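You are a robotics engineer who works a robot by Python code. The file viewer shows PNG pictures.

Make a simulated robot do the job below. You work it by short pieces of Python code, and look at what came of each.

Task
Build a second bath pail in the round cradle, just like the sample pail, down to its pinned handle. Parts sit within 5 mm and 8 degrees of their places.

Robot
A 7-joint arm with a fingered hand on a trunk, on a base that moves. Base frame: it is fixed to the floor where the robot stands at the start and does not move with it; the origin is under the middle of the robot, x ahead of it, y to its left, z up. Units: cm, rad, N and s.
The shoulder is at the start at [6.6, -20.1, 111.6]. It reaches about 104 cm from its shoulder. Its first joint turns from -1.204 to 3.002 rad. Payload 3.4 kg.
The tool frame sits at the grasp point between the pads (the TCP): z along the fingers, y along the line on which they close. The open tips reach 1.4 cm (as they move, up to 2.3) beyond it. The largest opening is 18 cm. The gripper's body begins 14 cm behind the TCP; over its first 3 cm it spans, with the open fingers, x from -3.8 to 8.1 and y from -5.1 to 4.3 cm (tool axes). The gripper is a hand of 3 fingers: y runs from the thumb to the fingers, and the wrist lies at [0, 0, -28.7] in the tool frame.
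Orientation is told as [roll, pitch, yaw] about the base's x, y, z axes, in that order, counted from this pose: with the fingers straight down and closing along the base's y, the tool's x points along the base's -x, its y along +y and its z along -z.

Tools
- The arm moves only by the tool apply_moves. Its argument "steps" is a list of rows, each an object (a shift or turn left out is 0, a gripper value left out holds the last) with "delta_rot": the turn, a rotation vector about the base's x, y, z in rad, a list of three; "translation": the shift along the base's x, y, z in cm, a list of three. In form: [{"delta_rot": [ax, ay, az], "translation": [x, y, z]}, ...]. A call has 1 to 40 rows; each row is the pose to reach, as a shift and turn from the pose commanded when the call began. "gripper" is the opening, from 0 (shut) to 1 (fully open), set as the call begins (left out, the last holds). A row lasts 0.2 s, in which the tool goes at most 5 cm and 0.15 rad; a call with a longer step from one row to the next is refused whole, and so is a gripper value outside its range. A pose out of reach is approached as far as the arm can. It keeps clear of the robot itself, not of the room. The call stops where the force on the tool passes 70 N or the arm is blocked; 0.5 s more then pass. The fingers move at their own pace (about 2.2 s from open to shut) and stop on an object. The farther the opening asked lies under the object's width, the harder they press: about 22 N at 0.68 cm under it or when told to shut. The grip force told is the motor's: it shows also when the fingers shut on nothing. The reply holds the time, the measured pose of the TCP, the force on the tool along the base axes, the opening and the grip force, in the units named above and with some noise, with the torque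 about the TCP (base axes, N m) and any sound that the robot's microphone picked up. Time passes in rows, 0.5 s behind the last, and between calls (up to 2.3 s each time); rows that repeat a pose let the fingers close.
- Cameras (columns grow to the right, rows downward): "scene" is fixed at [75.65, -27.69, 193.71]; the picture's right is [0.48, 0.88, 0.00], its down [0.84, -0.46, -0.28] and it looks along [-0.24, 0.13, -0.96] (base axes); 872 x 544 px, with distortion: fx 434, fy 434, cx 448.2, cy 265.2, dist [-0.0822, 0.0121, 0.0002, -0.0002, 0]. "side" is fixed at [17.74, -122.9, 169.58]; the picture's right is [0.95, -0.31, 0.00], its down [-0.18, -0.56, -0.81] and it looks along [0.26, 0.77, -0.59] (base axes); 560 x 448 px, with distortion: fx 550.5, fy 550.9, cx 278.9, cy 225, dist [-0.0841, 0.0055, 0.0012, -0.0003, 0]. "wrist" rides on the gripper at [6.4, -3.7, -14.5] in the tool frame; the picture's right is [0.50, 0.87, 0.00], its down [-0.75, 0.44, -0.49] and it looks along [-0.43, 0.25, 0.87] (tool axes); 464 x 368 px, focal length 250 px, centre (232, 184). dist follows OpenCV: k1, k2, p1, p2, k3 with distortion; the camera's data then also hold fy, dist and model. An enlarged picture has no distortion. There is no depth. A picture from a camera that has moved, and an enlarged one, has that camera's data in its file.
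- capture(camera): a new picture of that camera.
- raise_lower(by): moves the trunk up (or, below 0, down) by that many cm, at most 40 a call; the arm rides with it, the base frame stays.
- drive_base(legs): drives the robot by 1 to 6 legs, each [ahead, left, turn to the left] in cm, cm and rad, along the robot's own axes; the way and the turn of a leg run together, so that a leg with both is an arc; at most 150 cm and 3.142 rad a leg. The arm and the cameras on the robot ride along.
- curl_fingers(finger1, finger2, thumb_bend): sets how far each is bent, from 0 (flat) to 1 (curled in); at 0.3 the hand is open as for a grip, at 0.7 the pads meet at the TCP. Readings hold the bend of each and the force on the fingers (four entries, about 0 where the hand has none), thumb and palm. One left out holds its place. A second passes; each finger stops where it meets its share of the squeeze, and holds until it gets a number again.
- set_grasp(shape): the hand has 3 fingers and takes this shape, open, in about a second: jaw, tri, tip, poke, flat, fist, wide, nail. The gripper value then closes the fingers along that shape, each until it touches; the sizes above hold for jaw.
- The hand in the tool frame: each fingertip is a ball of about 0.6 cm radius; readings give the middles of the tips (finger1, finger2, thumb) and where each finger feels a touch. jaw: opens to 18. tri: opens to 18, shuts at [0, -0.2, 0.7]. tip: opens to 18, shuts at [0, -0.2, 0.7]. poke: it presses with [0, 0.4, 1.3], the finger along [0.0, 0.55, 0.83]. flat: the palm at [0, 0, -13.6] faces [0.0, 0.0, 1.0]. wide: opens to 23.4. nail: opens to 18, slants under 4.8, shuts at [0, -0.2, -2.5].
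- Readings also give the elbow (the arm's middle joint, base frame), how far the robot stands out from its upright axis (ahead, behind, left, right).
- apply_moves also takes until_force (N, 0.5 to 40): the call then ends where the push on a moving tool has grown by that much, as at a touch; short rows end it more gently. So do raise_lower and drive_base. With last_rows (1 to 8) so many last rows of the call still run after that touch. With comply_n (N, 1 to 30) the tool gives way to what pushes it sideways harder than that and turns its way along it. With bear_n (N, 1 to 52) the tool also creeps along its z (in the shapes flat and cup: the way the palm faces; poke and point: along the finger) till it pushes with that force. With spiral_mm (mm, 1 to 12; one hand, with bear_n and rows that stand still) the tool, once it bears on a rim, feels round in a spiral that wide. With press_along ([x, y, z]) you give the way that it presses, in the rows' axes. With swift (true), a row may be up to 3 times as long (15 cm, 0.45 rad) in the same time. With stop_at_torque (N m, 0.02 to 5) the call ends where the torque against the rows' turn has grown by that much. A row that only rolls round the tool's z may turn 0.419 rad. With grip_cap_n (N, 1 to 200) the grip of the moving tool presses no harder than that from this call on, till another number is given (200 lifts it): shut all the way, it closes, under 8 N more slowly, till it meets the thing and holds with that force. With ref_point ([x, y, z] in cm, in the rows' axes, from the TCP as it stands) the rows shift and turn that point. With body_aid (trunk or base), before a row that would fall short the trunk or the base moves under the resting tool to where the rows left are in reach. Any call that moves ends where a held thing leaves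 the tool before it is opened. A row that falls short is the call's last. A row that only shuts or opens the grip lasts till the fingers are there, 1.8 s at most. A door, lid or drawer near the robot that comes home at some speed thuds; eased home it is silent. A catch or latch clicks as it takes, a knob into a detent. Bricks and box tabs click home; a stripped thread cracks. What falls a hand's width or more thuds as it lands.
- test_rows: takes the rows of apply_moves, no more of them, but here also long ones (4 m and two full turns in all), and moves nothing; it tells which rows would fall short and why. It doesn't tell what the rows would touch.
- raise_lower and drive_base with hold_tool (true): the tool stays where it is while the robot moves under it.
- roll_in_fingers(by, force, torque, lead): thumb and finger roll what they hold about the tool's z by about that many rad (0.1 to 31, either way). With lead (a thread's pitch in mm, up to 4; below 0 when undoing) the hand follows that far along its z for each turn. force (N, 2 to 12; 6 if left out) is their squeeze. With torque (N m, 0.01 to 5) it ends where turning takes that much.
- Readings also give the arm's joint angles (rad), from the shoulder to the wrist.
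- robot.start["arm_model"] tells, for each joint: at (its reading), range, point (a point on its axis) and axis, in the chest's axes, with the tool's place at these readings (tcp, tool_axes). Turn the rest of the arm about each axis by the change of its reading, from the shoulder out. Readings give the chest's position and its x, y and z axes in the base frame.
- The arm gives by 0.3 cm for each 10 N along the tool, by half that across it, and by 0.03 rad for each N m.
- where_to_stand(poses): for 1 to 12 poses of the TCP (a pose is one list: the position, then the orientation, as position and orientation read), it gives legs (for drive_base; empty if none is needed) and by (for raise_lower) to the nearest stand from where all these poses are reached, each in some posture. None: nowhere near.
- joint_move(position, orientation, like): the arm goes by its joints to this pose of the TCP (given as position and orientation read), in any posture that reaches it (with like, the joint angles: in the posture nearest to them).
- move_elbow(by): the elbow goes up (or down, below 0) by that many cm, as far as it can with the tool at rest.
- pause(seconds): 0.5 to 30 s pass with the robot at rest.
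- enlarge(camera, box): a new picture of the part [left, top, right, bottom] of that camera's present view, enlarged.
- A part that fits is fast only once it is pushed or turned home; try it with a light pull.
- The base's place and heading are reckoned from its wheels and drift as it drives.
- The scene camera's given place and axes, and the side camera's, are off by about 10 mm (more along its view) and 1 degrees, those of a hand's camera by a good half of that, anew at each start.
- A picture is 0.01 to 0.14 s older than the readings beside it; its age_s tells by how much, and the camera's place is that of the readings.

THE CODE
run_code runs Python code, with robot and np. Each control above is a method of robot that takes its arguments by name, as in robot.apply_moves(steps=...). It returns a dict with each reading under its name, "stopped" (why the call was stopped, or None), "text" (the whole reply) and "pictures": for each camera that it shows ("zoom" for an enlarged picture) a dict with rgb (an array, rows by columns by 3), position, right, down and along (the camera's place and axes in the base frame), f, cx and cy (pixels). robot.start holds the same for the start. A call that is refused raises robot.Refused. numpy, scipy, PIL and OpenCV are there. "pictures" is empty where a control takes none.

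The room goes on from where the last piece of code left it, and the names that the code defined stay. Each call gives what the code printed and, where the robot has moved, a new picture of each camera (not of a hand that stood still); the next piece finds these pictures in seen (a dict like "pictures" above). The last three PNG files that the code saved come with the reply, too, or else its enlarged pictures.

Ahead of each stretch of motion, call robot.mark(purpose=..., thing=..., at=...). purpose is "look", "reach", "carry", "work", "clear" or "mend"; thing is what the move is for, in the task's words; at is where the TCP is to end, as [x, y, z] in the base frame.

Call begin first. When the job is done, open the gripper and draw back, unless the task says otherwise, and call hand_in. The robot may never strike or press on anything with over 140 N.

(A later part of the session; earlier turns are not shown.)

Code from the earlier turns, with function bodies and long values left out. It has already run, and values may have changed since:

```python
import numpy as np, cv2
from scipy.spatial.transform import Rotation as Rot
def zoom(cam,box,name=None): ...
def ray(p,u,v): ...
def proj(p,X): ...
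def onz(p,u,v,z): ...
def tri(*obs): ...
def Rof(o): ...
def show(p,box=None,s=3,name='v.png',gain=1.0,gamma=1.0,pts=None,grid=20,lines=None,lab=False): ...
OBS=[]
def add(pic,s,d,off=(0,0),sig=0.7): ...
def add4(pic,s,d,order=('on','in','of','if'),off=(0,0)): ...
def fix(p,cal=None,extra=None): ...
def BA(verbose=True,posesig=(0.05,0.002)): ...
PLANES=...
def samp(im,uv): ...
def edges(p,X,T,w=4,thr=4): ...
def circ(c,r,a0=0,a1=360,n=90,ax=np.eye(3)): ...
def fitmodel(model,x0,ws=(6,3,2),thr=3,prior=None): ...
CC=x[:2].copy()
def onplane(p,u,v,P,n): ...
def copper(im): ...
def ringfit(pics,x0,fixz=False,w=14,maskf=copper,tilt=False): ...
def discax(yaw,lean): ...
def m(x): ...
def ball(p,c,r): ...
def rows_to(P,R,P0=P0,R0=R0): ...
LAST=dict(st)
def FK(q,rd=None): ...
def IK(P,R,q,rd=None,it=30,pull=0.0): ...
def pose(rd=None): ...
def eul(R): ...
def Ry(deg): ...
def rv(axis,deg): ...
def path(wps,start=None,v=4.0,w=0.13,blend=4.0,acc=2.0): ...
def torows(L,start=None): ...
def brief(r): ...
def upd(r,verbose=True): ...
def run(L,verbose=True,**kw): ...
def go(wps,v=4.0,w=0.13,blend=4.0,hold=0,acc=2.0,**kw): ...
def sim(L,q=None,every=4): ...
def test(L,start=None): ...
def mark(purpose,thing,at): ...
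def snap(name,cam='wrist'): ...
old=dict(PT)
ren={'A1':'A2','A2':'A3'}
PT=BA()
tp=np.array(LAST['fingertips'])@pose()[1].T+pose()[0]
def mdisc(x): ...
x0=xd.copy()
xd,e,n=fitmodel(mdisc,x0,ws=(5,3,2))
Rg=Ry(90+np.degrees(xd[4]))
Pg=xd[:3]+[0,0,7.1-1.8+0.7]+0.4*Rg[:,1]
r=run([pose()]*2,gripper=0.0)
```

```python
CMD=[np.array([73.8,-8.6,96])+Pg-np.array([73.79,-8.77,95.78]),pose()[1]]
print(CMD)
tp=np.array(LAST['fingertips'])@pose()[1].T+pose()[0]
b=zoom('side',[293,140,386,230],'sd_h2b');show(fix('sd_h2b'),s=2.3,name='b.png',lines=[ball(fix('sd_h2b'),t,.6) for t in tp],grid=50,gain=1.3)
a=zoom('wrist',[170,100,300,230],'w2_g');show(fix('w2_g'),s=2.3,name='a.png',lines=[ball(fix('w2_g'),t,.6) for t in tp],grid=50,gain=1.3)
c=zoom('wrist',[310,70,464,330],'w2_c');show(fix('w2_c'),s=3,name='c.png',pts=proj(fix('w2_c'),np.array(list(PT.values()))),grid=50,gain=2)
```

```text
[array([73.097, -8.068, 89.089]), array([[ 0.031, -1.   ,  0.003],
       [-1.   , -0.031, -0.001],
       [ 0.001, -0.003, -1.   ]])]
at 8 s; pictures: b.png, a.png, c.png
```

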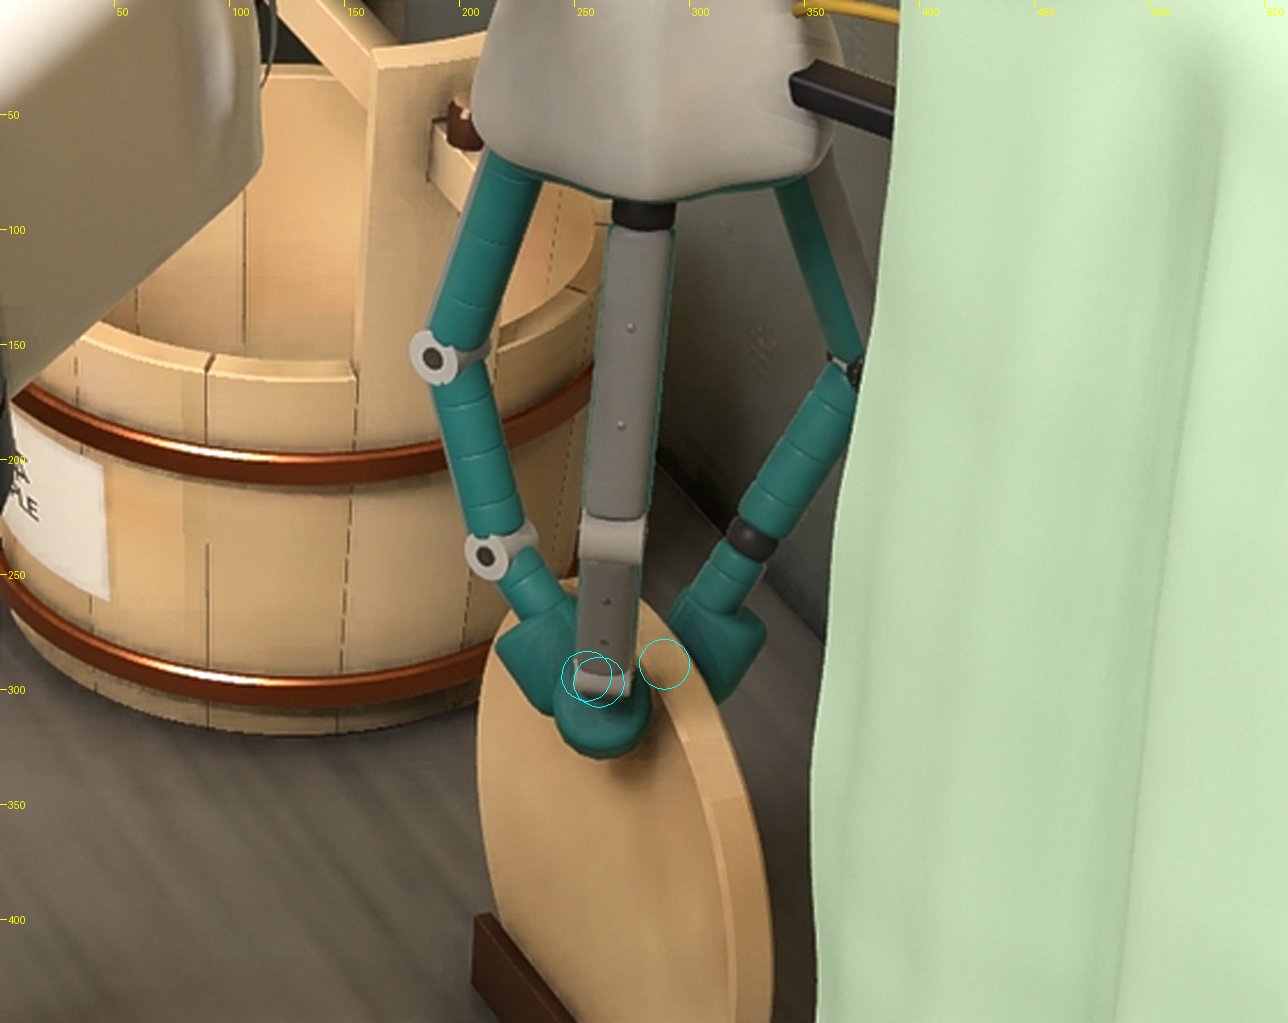

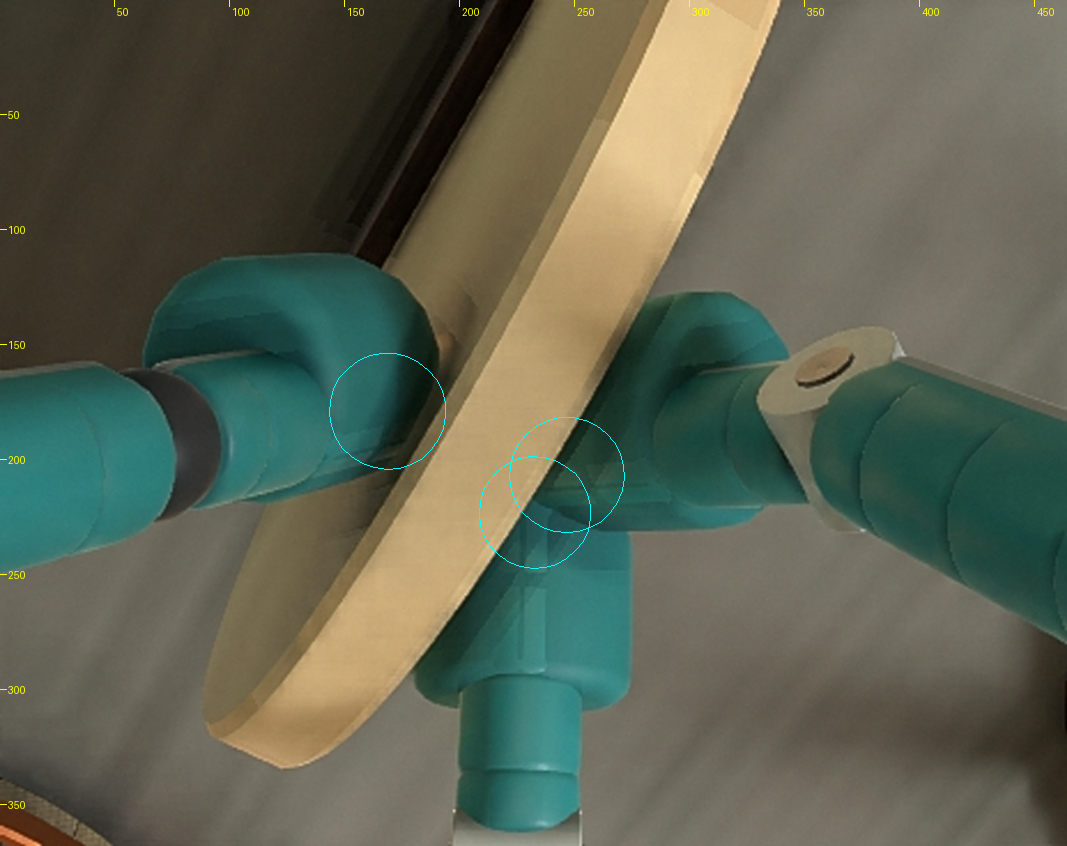

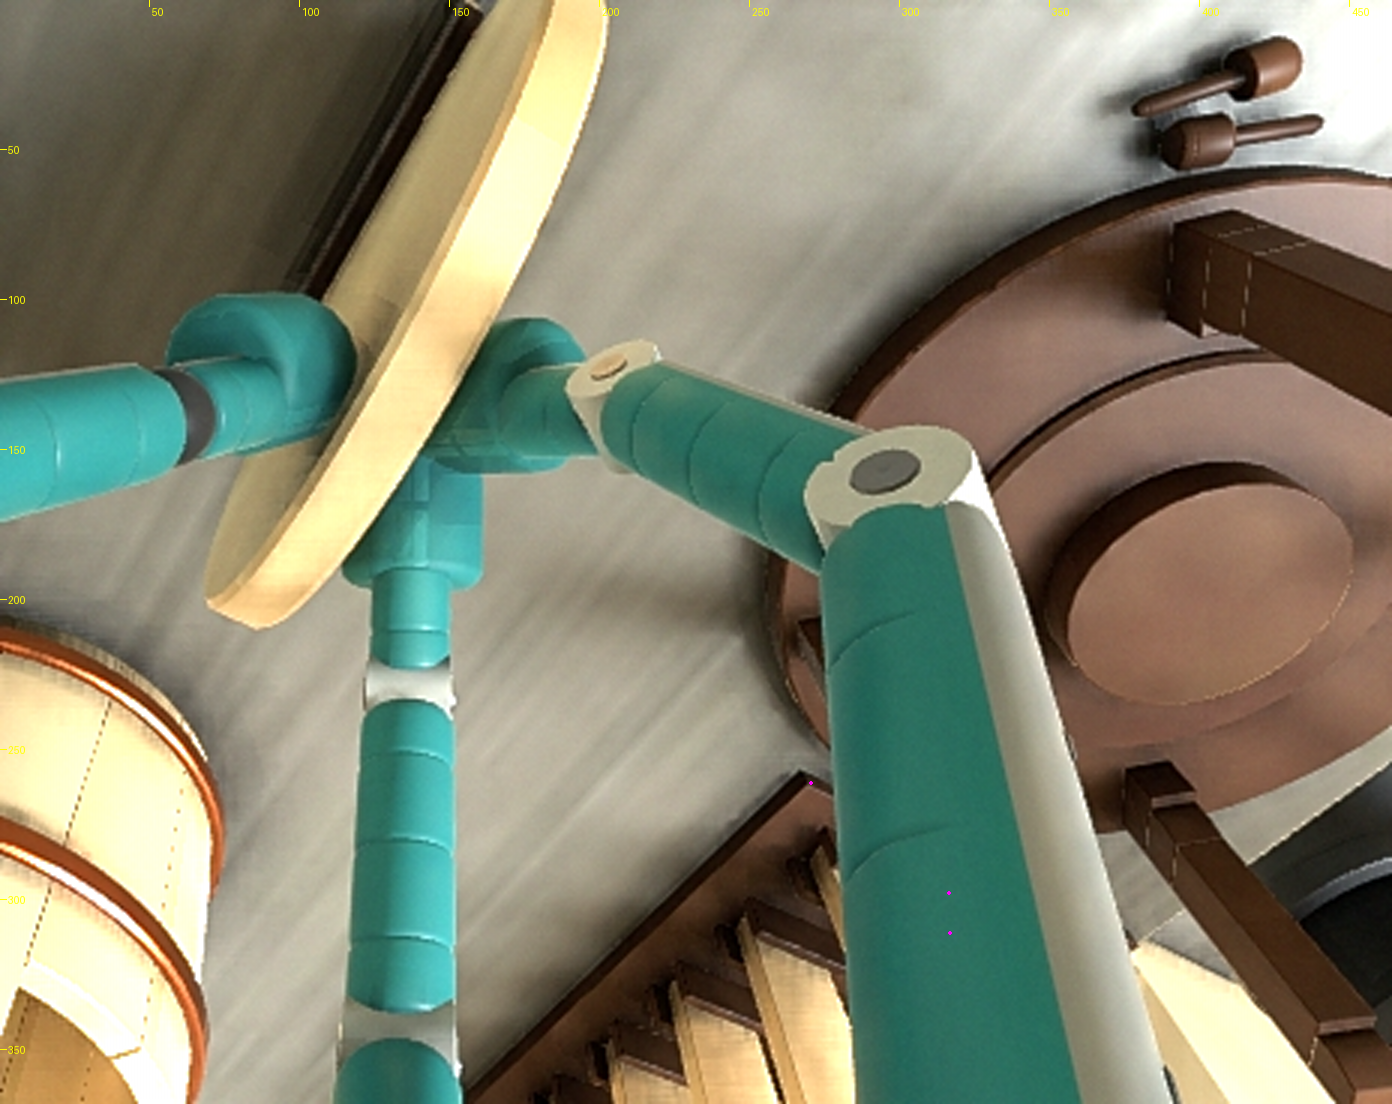

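```python
def mcr(x):
    c=list(x[:2]); o=[]
    o.append(('sc_cr2',*circ(c+[x[2]],x[3]))); o.append(('sd_cr3',*circ(c+[x[2]],x[3])))
    o.append(('sc_cr2',*circ(c+[x[4]],x[5],60,250))); o.append(('sd_cr3',*circ(c+[x[4]],x[5],0,160)))
    return o
def fitcradle():
    global CC,ZP,Z0
    c=(PT['Pb1']+PT['Pb2']+PT['Pd1']+PT['Pd2'])/4
    x,e,n=fitmodel(mcr,[c[0],c[1],c[2]-8.46,3.77,c[2]-10.28,11.4],ws=(3,2,1.5)); print('cradle',x,e,'posts centre',c)
    CC=x[:2].copy(); ZP=x[2]; Z0=ZP-1.8
fitcradle()
def segd(a,b,c,d,n=25):
    A=a+np.linspace(0,1,n)[:,None]*(b-a); u=d-c; t=np.clip((A-c)@u/(u@u),0,1); return np.linalg.norm(A-c-t[:,None]*u,axis=1).min()
def boxd(a,b,lo,hi,n=25):
    A=a+np.linspace(0,1,n)[:,None]*(b-a); return np.linalg.norm(np.maximum(0,np.maximum(np.array(lo)-A,A-np.array(hi))),axis=1).min()
BOX={'towel':([58,-76,99],[64,-45.5,132]),'table':([34,-56,70],[90,33,79]),'wall':([89.5,-200,0],[100,200,300]),'wallL':([-100,35,0],[100,40,300]),'sample':([65,3,75],[85,30,97.5]),'tall':([44,23,75],[49,29,98.2]),'bench':([20,-200,0],[90,-58,85])}
def clear(q,rd=None):
    p,R,pts,_=FK(q,rd); out={}
    caps={'upper':(pts[1],pts[3],7),'fore':(pts[3],pts[5],5.5),'hand':(pts[5],p-14*R[:,2],5)}
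    for n,(a,b,r) in caps.items():
        out[n+'-rail']=min(segd(a,b,np.array([62,-35.5,129.8]),np.array([90,-34.3,129.8])),segd(a,b,np.array([60.5,-37,129.8]),np.array([61.3,-90,129.8])))-r-1.7
        for k,(lo,hi) in BOX.items(): out[n+'-'+k]=boxd(a,b,lo,hi)-r
    return out
def check(L,q=None,rd=None,every=5):
    q=np.array(LAST['joint angles']) if q is None else q; m={}
    for i,(p,r) in enumerate(L):
        q,e=IK(p,r,q,rd)
        for k,d in clear(q,rd).items(): m[k]=min(m.get(k,99),d)
        if every and (i%every==0 or i==len(L)-1):
            pts=FK(q,rd)[2]; print(i,p.round(1),q.round(2),'elb',pts[3].round(0),'wr',pts[5].round(0),'%.3f'%e)
    print({k:round(float(d),1) for k,d in m.items() if d<7})
    return q
# commanded-pose tracking
def torows(L,start=None):
    P,R=start or CMD
    return [dict(translation=[round(float(a),4) for a in p-P],delta_rot=[round(float(a),5) for a in Rot.from_matrix(r@R.T).as_rotvec()]) for p,r in L]
def run(L,verbose=True,**kw):
    assert len(L)<=40,len(L)
    r=upd(robot.apply_moves(steps=torows(L),**kw),verbose)
    if r['stopped'] or any(k in kw for k in('bear_n','comply_n')): CMD[:]=pose()
    else:
        CMD[:]=[np.array(L[-1][0],float),L[-1][1]]
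        if verbose: print('   err',pose()[0]-CMD[0],np.degrees(Rot.from_matrix(pose()[1]@CMD[1].T).as_rotvec()).round(2))
    return r
def go(wps,v=4.0,w=0.13,blend=4.0,hold=0,acc=2.0,**kw):
    L=path(wps,start=tuple(CMD),v=v,w=w,blend=blend,acc=acc); return run(L+[L[-1]]*hold,**kw)
P,R=pose(); dT=R.T@(xd[:3]-P); print('disc in tool',dT)
def discpose(tilt,lean=-90,off=0,up=0,dT=dT):
    Rz=rv([0,0,1],lean+90); R=Rz@rv([1,0,0],90-tilt)@Ry(0)
    piv=np.r_[CC,ZP]+Rz@[0,3.77,0]
    c=piv-R[:,2]*(3.77-off)+R[:,1]*0.59
    return c-R@dT+[0,0,up],R
Pp,Rp=discpose(20,up=3.0); print(Pp)
L=path([(CMD[0]+[0,0,7],CMD[1],2.5),([66,-10,103],Ry(65)),([52,-15,102],rv([1,0,0],15)@Ry(10)),([48.6,-17,95],rv([1,0,0],60)@Ry(0)),(Pp,Rp)],start=tuple(CMD),blend=8)
print(len(L)); check(L,every=3); print(test(L))
posts=[np.r_[CC+9.8*np.array([np.cos(a),np.sin(a)]),87.5] for a in np.radians([46.8,136.8,-43.2,-133.2])]
m=99
for p,r in L:
    X=circ(p+r@dT,7.1,ax=r.T[[0,2,1]])[0]; X=np.r_[X,(X+p+r@dT)/2]
    for q in posts: m=min(m,np.linalg.norm(np.c_[X[:,:2]-q[:2],np.maximum(X[:,2]-87.5,0)],axis=1).min())
print('disc-post centre distance',m)
```

```text
cradle [ 48.613 -12.067  79.084   3.748  77.268  11.352] 0.23130984483269665 posts centre [ 48.615 -12.037  87.491]
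disc in tool [ 0.081 -0.356  6.202]
[ 48.693 -17.344  86.383]
24
0 [73.1 -8.1 90.3] [ 1.86  0.34 -1.6   1.26  1.68 -1.63 -2.25] elb [ 44. -30. 117.] wr [ 73.  -8. 119.] 0.000
3 [71.7 -8.4 97.3] [ 1.95  0.35 -1.56  1.27  1.75 -1.72 -2.15] elb [ 43. -31. 120.] wr [ 72.  -8. 126.] 0.000
6 [ 66.1 -10.  102.5] [ 2.05  0.48 -1.54  1.49  1.86 -1.77 -1.66] elb [ 40. -35. 123.] wr [ 66. -10. 131.] 0.000
9 [ 60.7 -11.9 102.6] [ 2.07  0.65 -1.52  1.71  1.96 -1.72 -1.23] elb [ 37. -41. 123.] wr [ 62. -15. 131.] 0.000
12 [ 55.4 -13.8 102.2] [ 2.1   0.84 -1.51  1.93  2.03 -1.62 -0.83] elb [ 33. -47. 122.] wr [ 56. -20. 130.] 0.000
15 [ 51.3 -15.4 100.5] [ 2.05  1.08 -1.49  2.1   2.11 -1.44 -0.64] elb [ 26. -53. 119.] wr [ 52. -27. 127.] 0.000
18 [ 49.7 -16.4  97.2] [ 1.87  1.31 -1.48  2.11  2.3  -1.18 -0.88] elb [ 19. -57. 114.] wr [ 50. -37. 117.] 0.000
21 [ 48.7 -17.2  90.3] [ 1.62  1.4  -1.55  2.    2.62 -1.   -1.37] elb [ 16. -58. 111.] wr [ 49. -43. 102.] 0.000
23 [ 48.7 -17.3  86.4] [ 1.51  1.37 -1.57  1.91  2.73 -1.   -1.57] elb [ 17. -57. 109.] wr [ 49. -44.  96.] 0.000
{'fore-rail': 5.4, 'fore-towel': 4.0, 'hand-rail': 5.9, 'hand-towel': 4.5}
every row is in reach
fingertips at the last pose, as now bent (base frame): [[48.2, -16.6, 86.8], [48.9, -16.5, 86.8], [48.6, -17.2, 85.0]]
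disc-post centre distance 2.6141296759393535
at 8 s; pictures: scene, wrist, side
```

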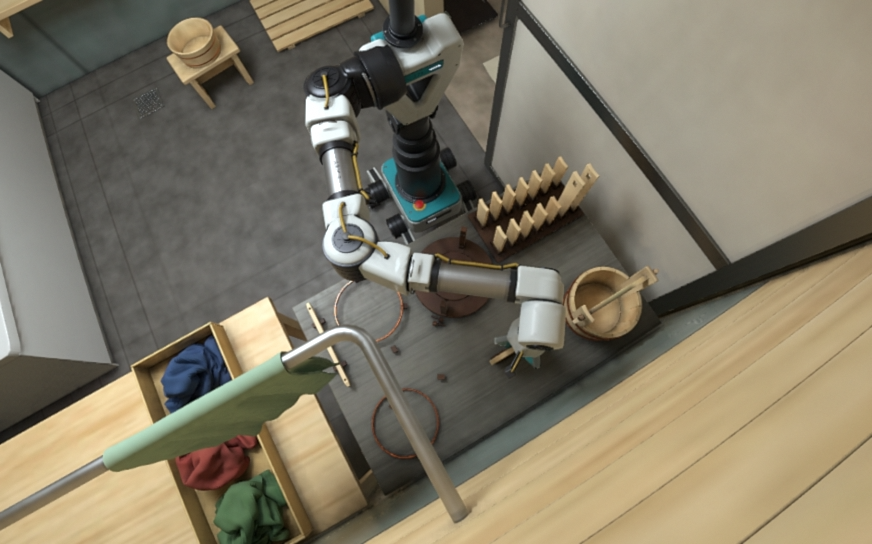

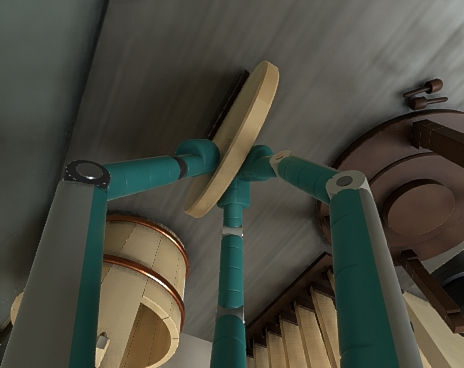

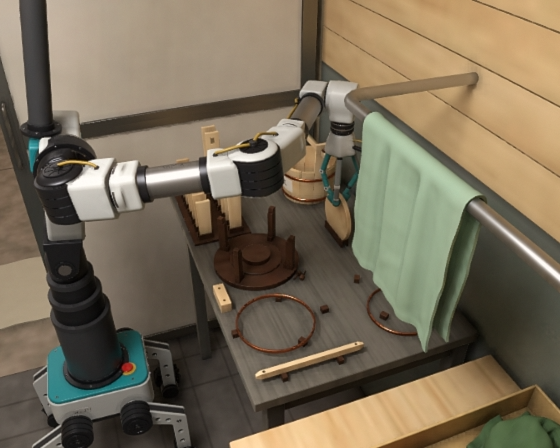

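```python
mark('carry','bottom of the pail',discpose(20)[0])
Pp,Rp=discpose(20,up=8.0)
r=go([(CMD[0]+[0,0,7],CMD[1],2.5),([66,-10,103],Ry(65)),([52,-15,102],rv([1,0,0],15)@Ry(10)),([48.6,-17,95],rv([1,0,0],60)@Ry(0)),(Pp,Rp)],blend=8,w=0.12)
print(r['text'])
p=zoom('wrist',[0,0,464,368],'w3')
P,R=pose()
def disclines(pic,c,R,rad=7.08):
    return [proj(fix(pic),circ(c+s*R[:,1],rad,ax=R.T[[0,2,1]])[0]) for s in(-.59,.59)]
show(fix('w3'),s=2.5,name='a.png',pts=proj(fix('w3'),np.array(list(PT.values()))),grid=50,lines=disclines('w3',P+R@dT,R))
zoom('scene',[380,225,525,315],'sc3'); show(fix('sc3'),s=1.5,name='b.png',lines=disclines('sc3',P+R@dT,R),grid=50)
zoom('side',[208,185,301,289],'sd3'); show(fix('sd3'),s=2,name='c.png',lines=disclines('sd3',P+R@dT,R),grid=50)
```

```text
t 13.7 P [ 48.73 -17.39  91.46] O [69.9  -0.34 -0.23] F [-0.2, 0.1, -1.3] M [-0.03, -0.02, -0.01] w 1.34 ff 21.9 stop None
   err [ 0.037 -0.046  0.077] [-0.1  -0.34 -0.23]
clock: 13.7
position: [48.73, -17.39, 91.46]
orientation: [1.22, -0.006, -0.004]
wrist_force: [-0.2, 0.1, -1.3]
moment: [-0.03, -0.02, -0.01]
grip_width: 1.34
finger_force: 21.9
shape: jaw
bend: [0.73, 0.69, 0.66]
finger forces: [0.1, 31.1, 0.0, 0.0, 23.7, 0.1]
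fingertips: [[-0.51, 0.54, 0.2], [-0.9, 0.21, 0.68], [0.02, -1.32, 0.62]]
touch: [-, [-0.79, 0.2, 0.54], [-0.11, -1.1, 0.56]]
joint angles: [1.548, 1.41, -1.487, 1.97, 2.705, -1.018, -1.435]
elbow: [15.74, -57.5, 110.61]
joints allow a turn about the tool's z of: [4.538, -1.571]
trunk travel left (down, up): [-22.5, 31.7]
robot x, y, heading: [-0.07, -0.16, 0.006]
stands out: [54.7, 25.6, 23.9, 65.4]
chest position: [4.82, -0.64, 112.35]
chest axes: [[0.9881, 0.0008, -0.1535], [0.0001, 1.0, 0.0058], [0.1535, -0.0058, 0.9881]]
at 14 s; pictures: scene, wrist, side, a.png, b.png, c.png
```

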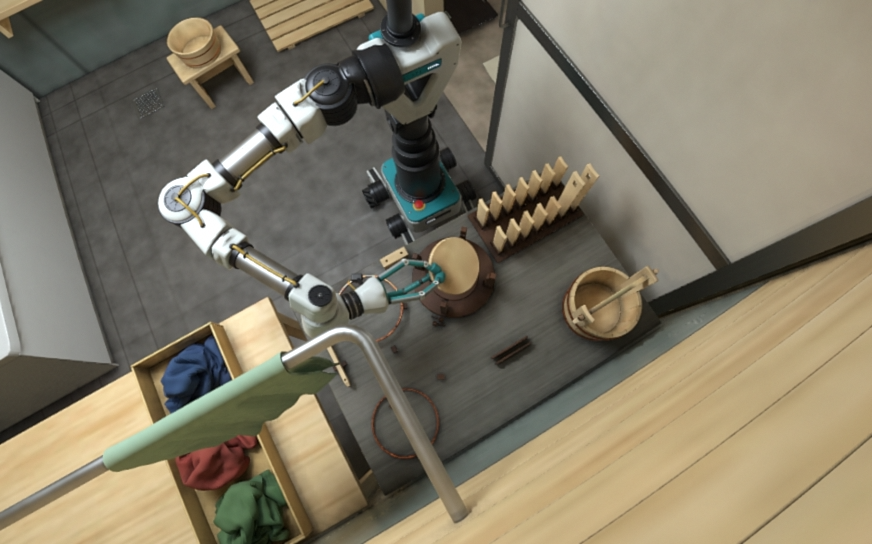

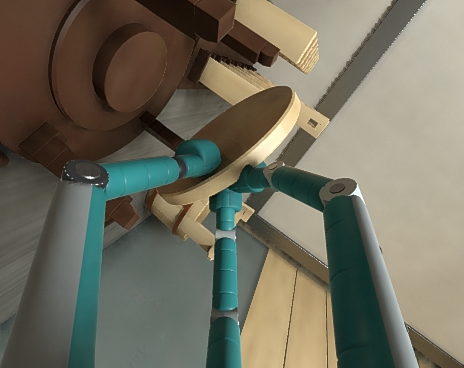

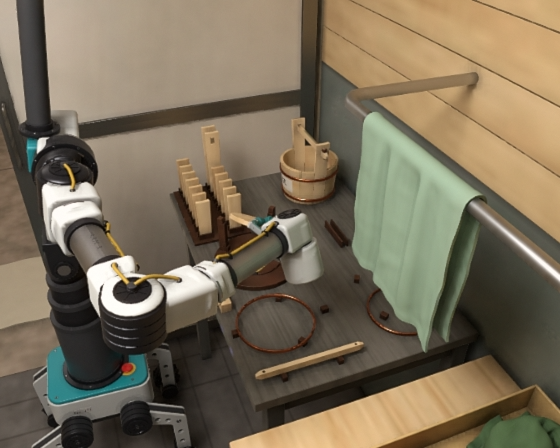

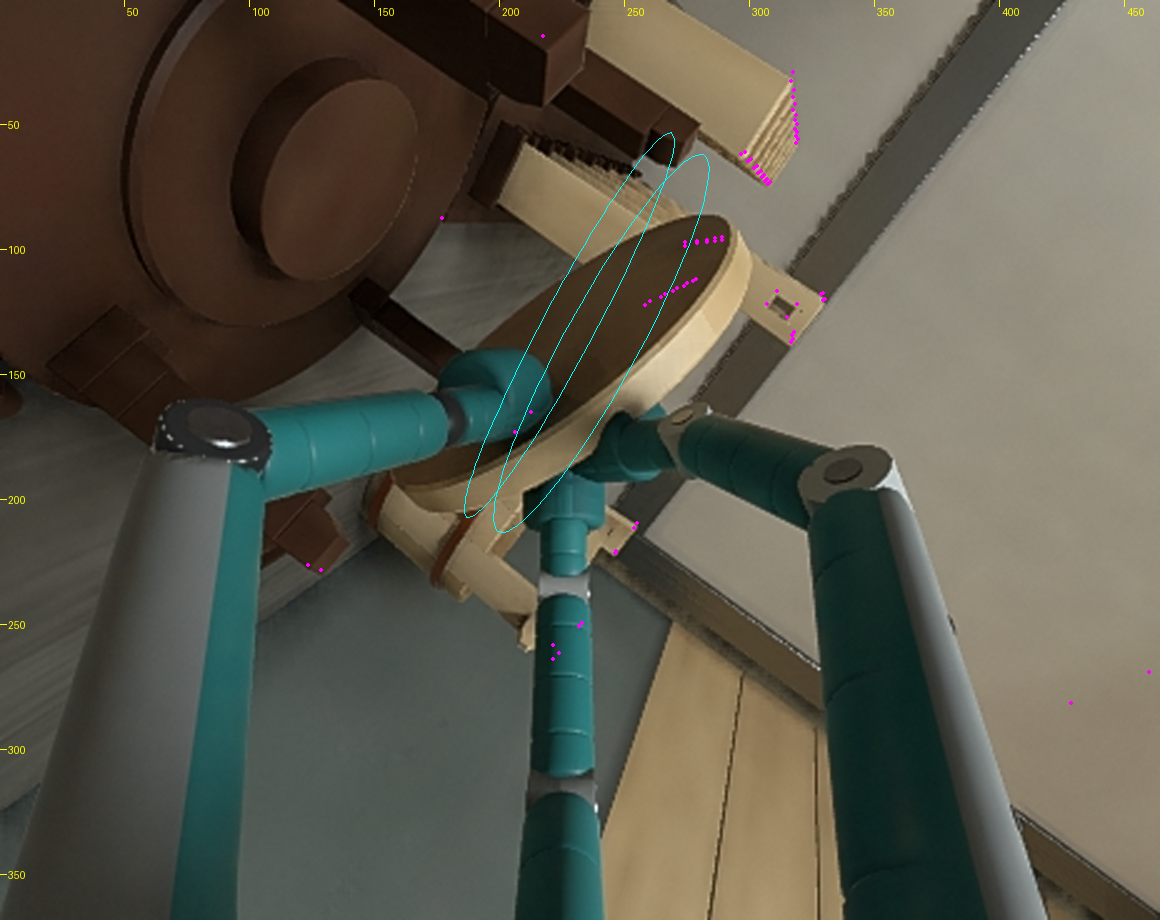

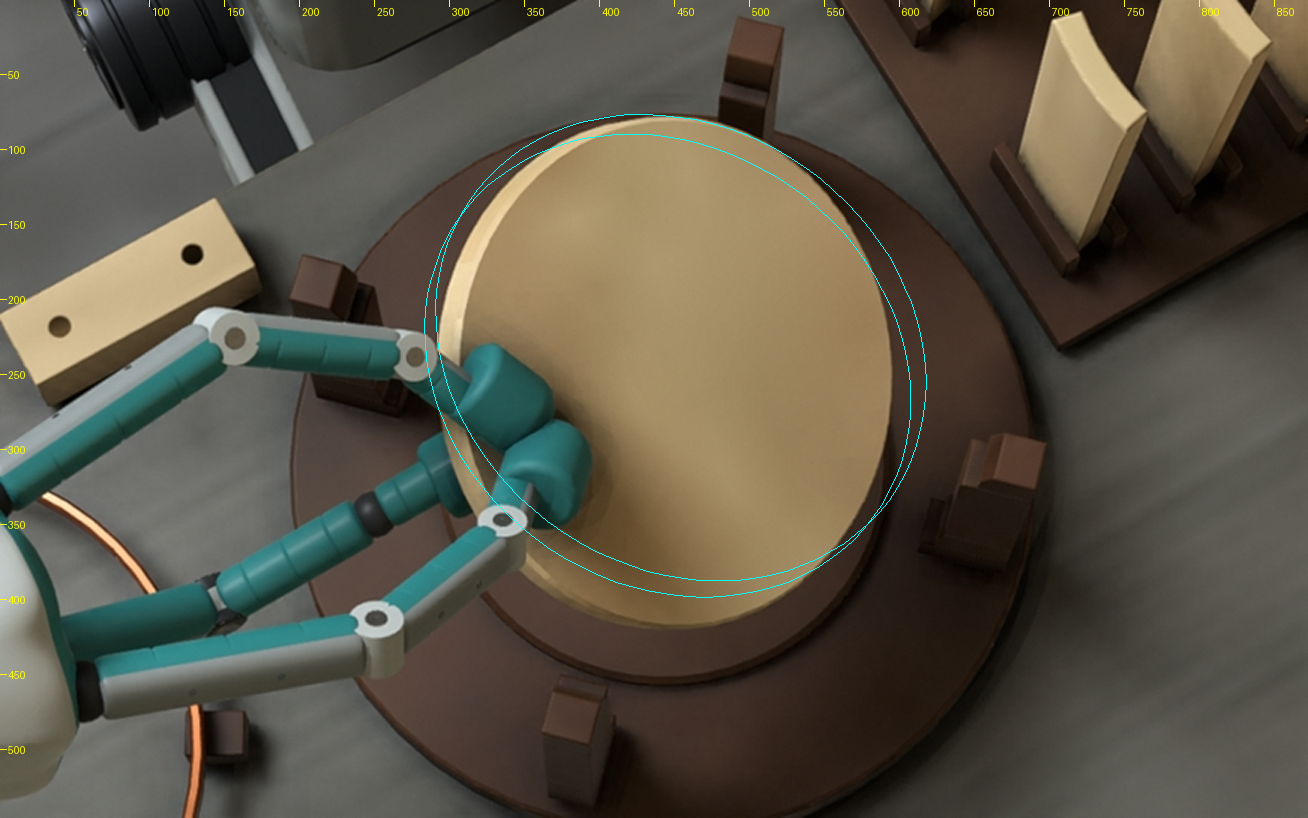

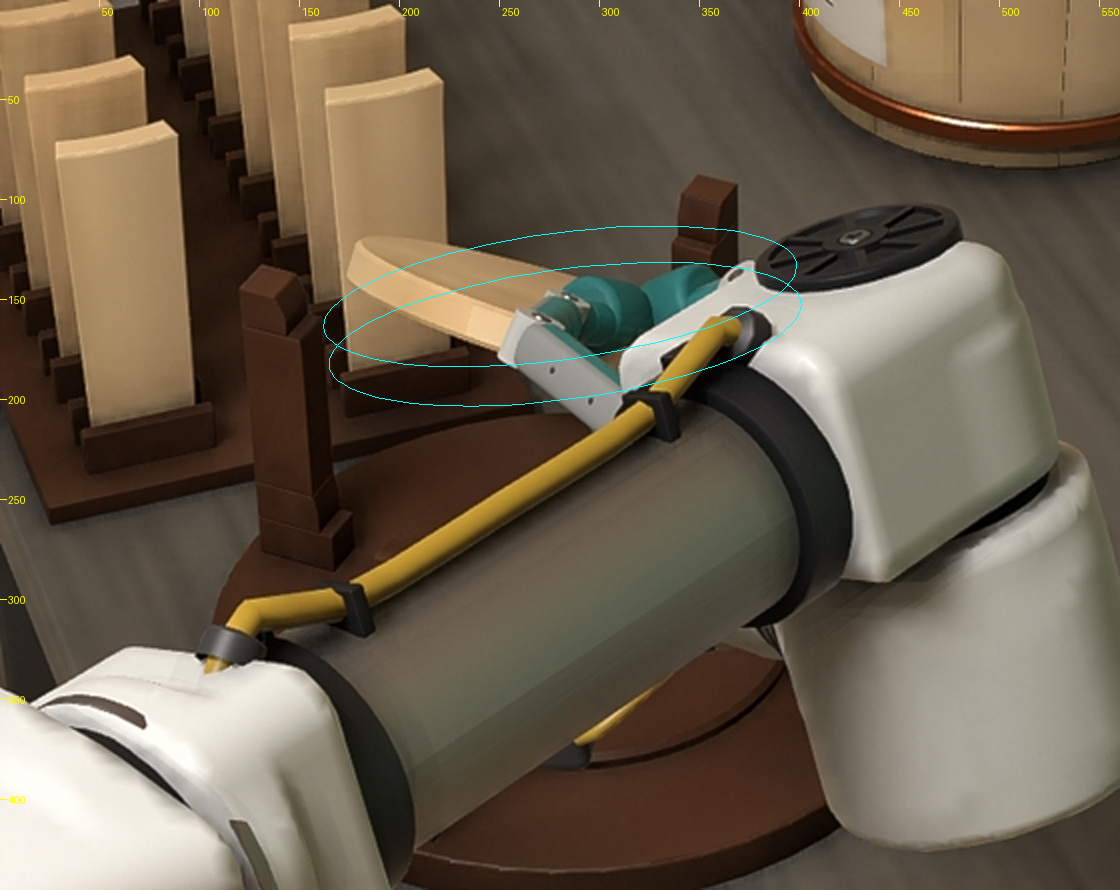

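```python
allP=np.array(list(PT.values()))
zoom('wrist',[200,0,350,150],'w3_r'); show(fix('w3_r'),s=3,name='a.png',pts=proj(fix('w3_r'),allP),grid=50,gain=1.5)
P,R=pose()
def dpose(x):
    Rd=R@Rot.from_rotvec([x[3],0,x[4]]).as_matrix(); return P+R@x[:3],Rd
Rd=dpose([0,0,0,0,.48])[1]
zoom('wrist',[150,70,320,215],'w3_d')
def mdd(x):
    c,Rd=dpose(x); ax=Rd.T[[0,2,1]]
    return [('sc3',*circ(c+.5*Rd[:,1],7.08,0,170,ax=ax)),('sc3',*circ(c-.5*Rd[:,1],7.08,-40,-10,n=20,ax=ax)),('w3_d',*circ(c-.59*Rd[:,1],7.0,0,110,ax=ax)),('w3_d',*circ(c+.5*Rd[:,1],7.08,-75,-20,ax=ax)),('w3_d',*circ(c-.59*Rd[:,1],7.0,-80,-10,ax=ax))]
x0=[-0.45,-0.5,6.2,0,0.48]
for n,nm in(('sc3','b.png'),('w3_d','c.png')):
    show(fix(n),s=1.5 if n=='sc3' else 2.5,name=nm,lines=[proj(fix(n),X) for k,X,T in mdd(x0) if k==n],grid=50)
```

```text
at 14 s; pictures: a.png, b.png, c.png
```

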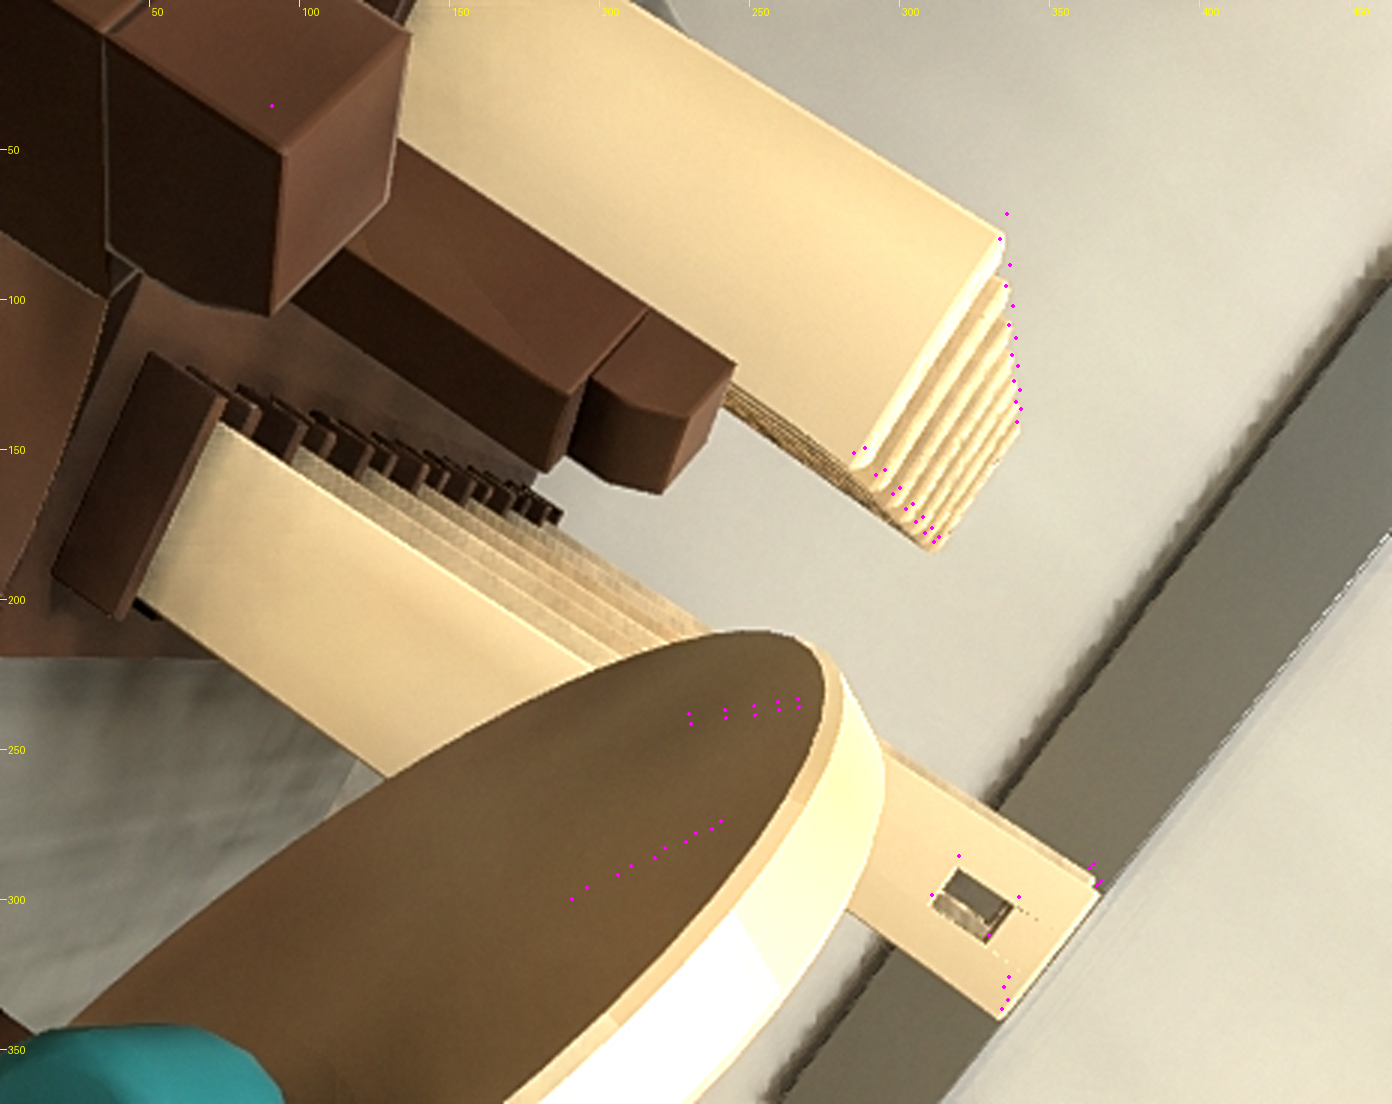

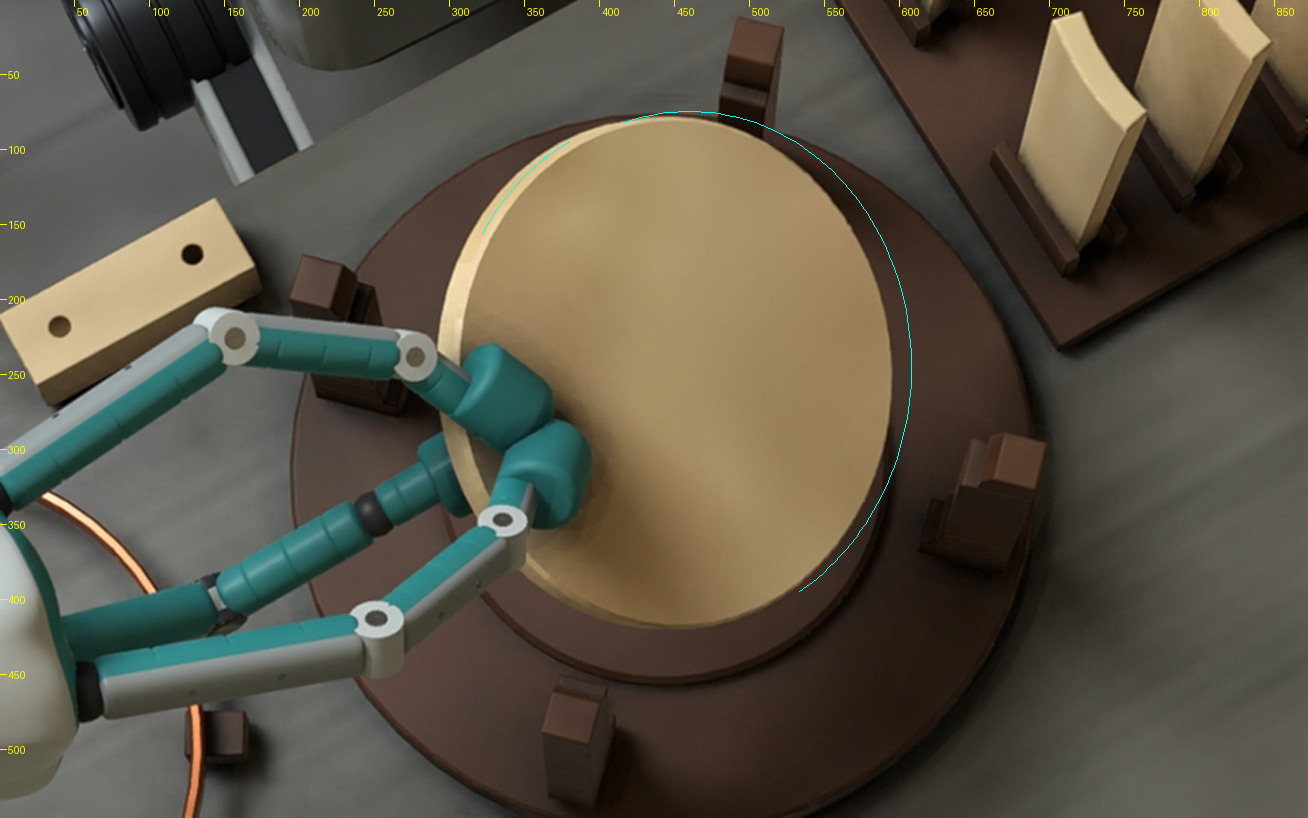

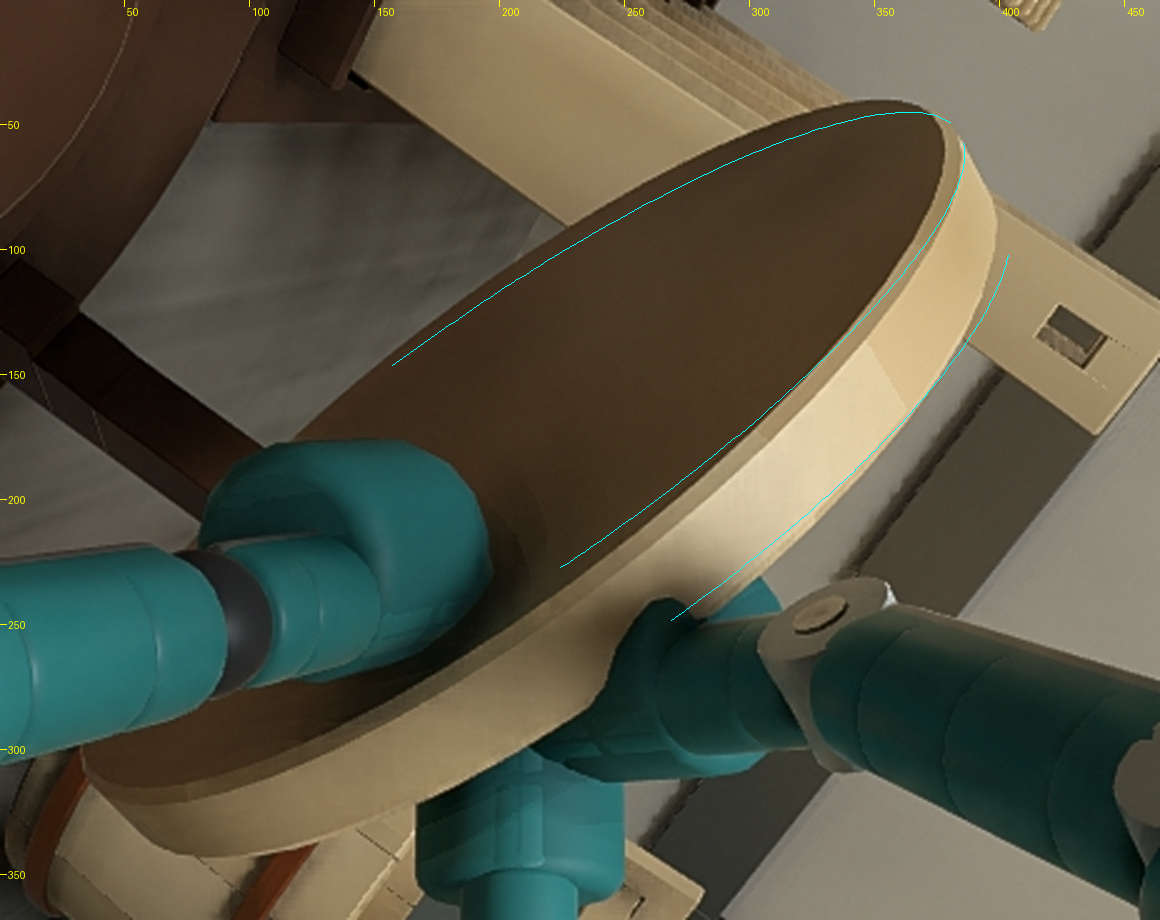

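```python
add('w3_r',3,dict(Pd2=(282,153),Pd1=(410,33)),sig=2)
add('w3_r',3,dict(A0on=(1003,233),A0of=(850,468),B5h4=(959,868),B5h1=(1017,903),B5h2=(987,944),B5h3=(931,906),B5on=(1101,895),B5of=(1001,1020),Pa1=(735,362)))
add('w3_d',2.5,dict(Rk1=(213,122)))
PLANES[2][0].append('Pa1')
old=dict(PT); PT=BA(); fitcradle()
for k in ['A0on','A6on','B0on','B6on','Pb1','Pc1','Pd1','Hh1','Hh2','SRon']: print(k,PT[k],PT[k]-old[k])
P,R=pose()
x,e,n=fitmodel(mdd,[-0.85,-0.75,5.9,0,0.48],ws=(10,5,3,2)); print(x,e,n); xh=x
for n,nm in(('sc3','b.png'),('w3_d','c.png')):
    show(fix(n),s=1 if n=='sc3' else 2,name=nm,lines=[proj(fix(n),X) for k,X,T in mdd(x) if k==n],grid=50)
```

```text
scene [ 0.07  -0.384  1.354] [ 0.132 -0.433 -0.509] sd [0.214 0.162 0.371] [0.071 0.09  0.085]
side [ 0.178 -0.251  0.189] [0.393 0.171 0.358] sd [0.249 0.155 0.545] [0.058 0.085 0.064]
wrist [ 0.21  0.06 -0.42] [ 0.504 -0.025 -0.436] sd [0.11  0.06  0.186] [0.082 0.097 0.099]
sc_cr2 8 rms 0.57 []
sc_han 9 rms 0.50 []
sc_pail 9 rms 0.72 []
sc_rack 60 rms 0.67 []
sd_cr 7 rms 0.49 []
sd_han 9 rms 0.56 []
sd_pail 9 rms 0.80 []
sd_rack 48 rms 0.62 []
sd_tall 10 rms 0.64 []
w0_pail 12 rms 0.75 []
w0_rack 36 rms 0.47 []
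w1_c 2 rms 0.69 []
w1_rack 26 rms 0.47 []
w1_s 5 rms 0.55 []
w3_d 1 rms 0.31 []
w3_r 11 rms 0.77 []
pt sd [0.11  0.096 0.111]
E [[-0.012  0.042 -0.016]
 [ 0.015 -0.021 -0.015]
 [ 0.002 -0.02   0.028]] [[-0.024 -0.001 -0.06 ]
 [ 0.097  0.04   0.025]
 [-0.019 -0.042 -0.013]]
cradle [ 48.667 -12.153  79.168   3.752  77.352  11.364] 0.2449601299151073 posts centre [ 48.666 -12.121  87.591]
A0on [36.246  2.009 88.742] [ 0.024 -0.072  0.071]
A6on [35.363 27.224 88.694] [-0.015 -0.055  0.088]
B0on [45.028  2.31  88.732] [ 0.028 -0.071  0.092]
B6on [43.979 27.596 98.079] [-0.007 -0.045  0.106]
Pb1 [55.511 -3.775 87.592] [ 0.049 -0.066  0.098]
Pc1 [ 56.998 -18.993  87.586] [ 0.068 -0.082  0.099]
Pd1 [ 40.825 -19.515  87.591] [ 0.049 -0.103  0.1  ]
Hh1 [ 38.802 -50.51   79.077] [ 0.09  -0.144  0.086]
Hh2 [ 60.104 -49.783  79.074] [ 0.115 -0.115  0.088]
SRon [72.888  7.183 97.334] [ 0.052 -0.03   0.114]
[-0.482 -0.767  5.651  0.033  0.445] 0.2495810897788509 299
at 14 s; pictures: b.png, c.png
```

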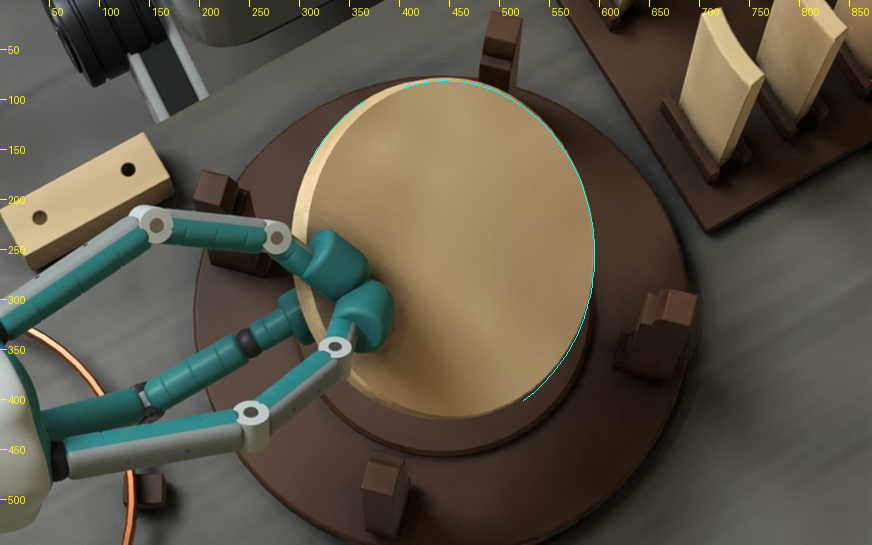

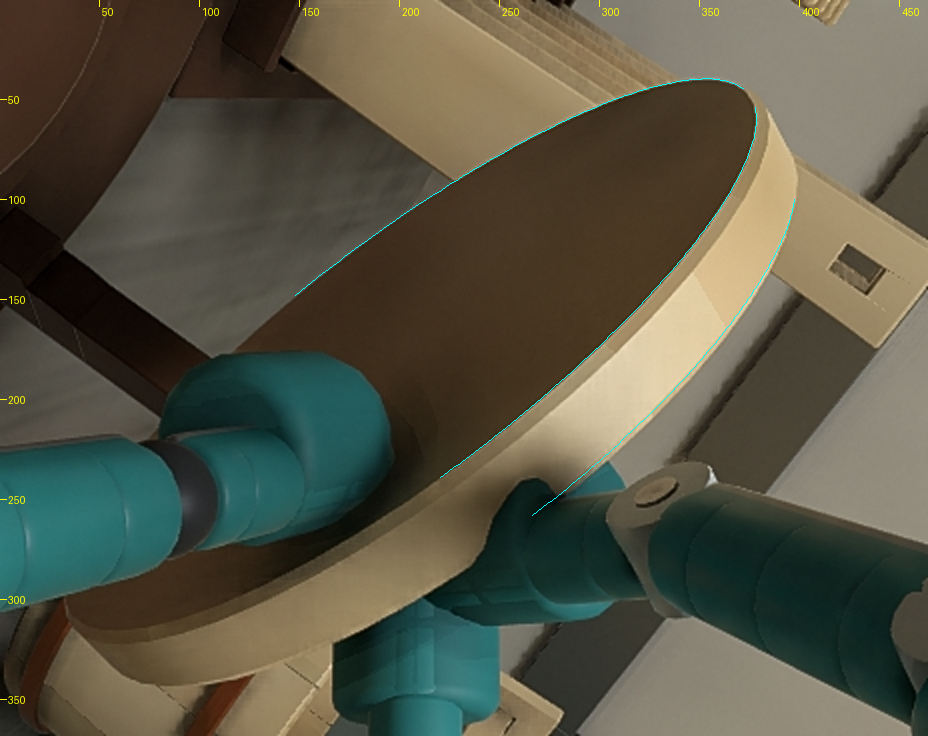

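```python
pts=FK(np.array(LAST['joint angles']))[2]
print('wrist',pts[5],'housing bottom',onplane(fix('sd3'),470,420,pts[5],np.array([0,1.,0])),onplane(fix('sd3'),470,420,pts[5]+[0,-3.5,0],np.array([0,1.,0])))
Rdt=Rot.from_rotvec([xh[3],0,xh[4]]).as_matrix()
def discpose2(tilt,up=0):
    Rd=rv([1,0,0],90-tilt)@Ry(0); piv=np.r_[CC,ZP]+[0,3.75,0]
    c=piv-Rd[:,2]*3.75+Rd[:,1]*0.59; R=Rd@Rdt.T
    return c-R@xh[:3]+[0,0,up],R
Pp,Rp=discpose2(15,0.05); print(Pp,np.degrees(eul(Rp)))
wp=[discpose2(17,4.5),(*discpose2(15,1.2),2.0),(Pp,Rp,0.8)]
L=path(wp,start=tuple(CMD),blend=2,v=3); check(L,every=3); print(test(L))
```

```text
wrist [ 48.237 -44.281 101.723] housing bottom [ 48.512 -44.281  95.461] [ 47.15  -47.781  98.774]
[ 47.943 -17.27   82.517] [ 75.495 -24.703   6.6  ]
0 [ 48.6 -17.3  91. ] [ 1.53  1.4  -1.49  1.95  2.72 -1.02 -1.51] elb [ 16. -58. 110.] wr [ 49. -44. 101.] 0.000
3 [ 48.  -17.2  87.7] [ 1.39  1.37 -1.46  1.88  2.8  -1.03 -2.02] elb [ 17. -58. 109.] wr [ 48. -45.  95.] 0.000
6 [ 47.9 -17.3  83.2] [ 1.26  1.31 -1.44  1.79  2.84 -1.05 -2.21] elb [ 18. -57. 106.] wr [ 48. -45.  90.] 0.000
7 [ 47.9 -17.3  82.5] [ 1.24  1.31 -1.44  1.78  2.84 -1.05 -2.22] elb [ 18. -57. 106.] wr [ 48. -45.  89.] 0.000
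{'fore-towel': 4.0, 'fore-table': 4.5, 'hand-towel': 4.5, 'hand-table': 1.7}
every row is in reach
fingertips at the last pose, as now bent (base frame): [[48.1, -16.9, 83.3], [48.6, -16.4, 83.0], [48.4, -16.9, 81.3]]
at 14 s; pictures: scene, wrist, side
```

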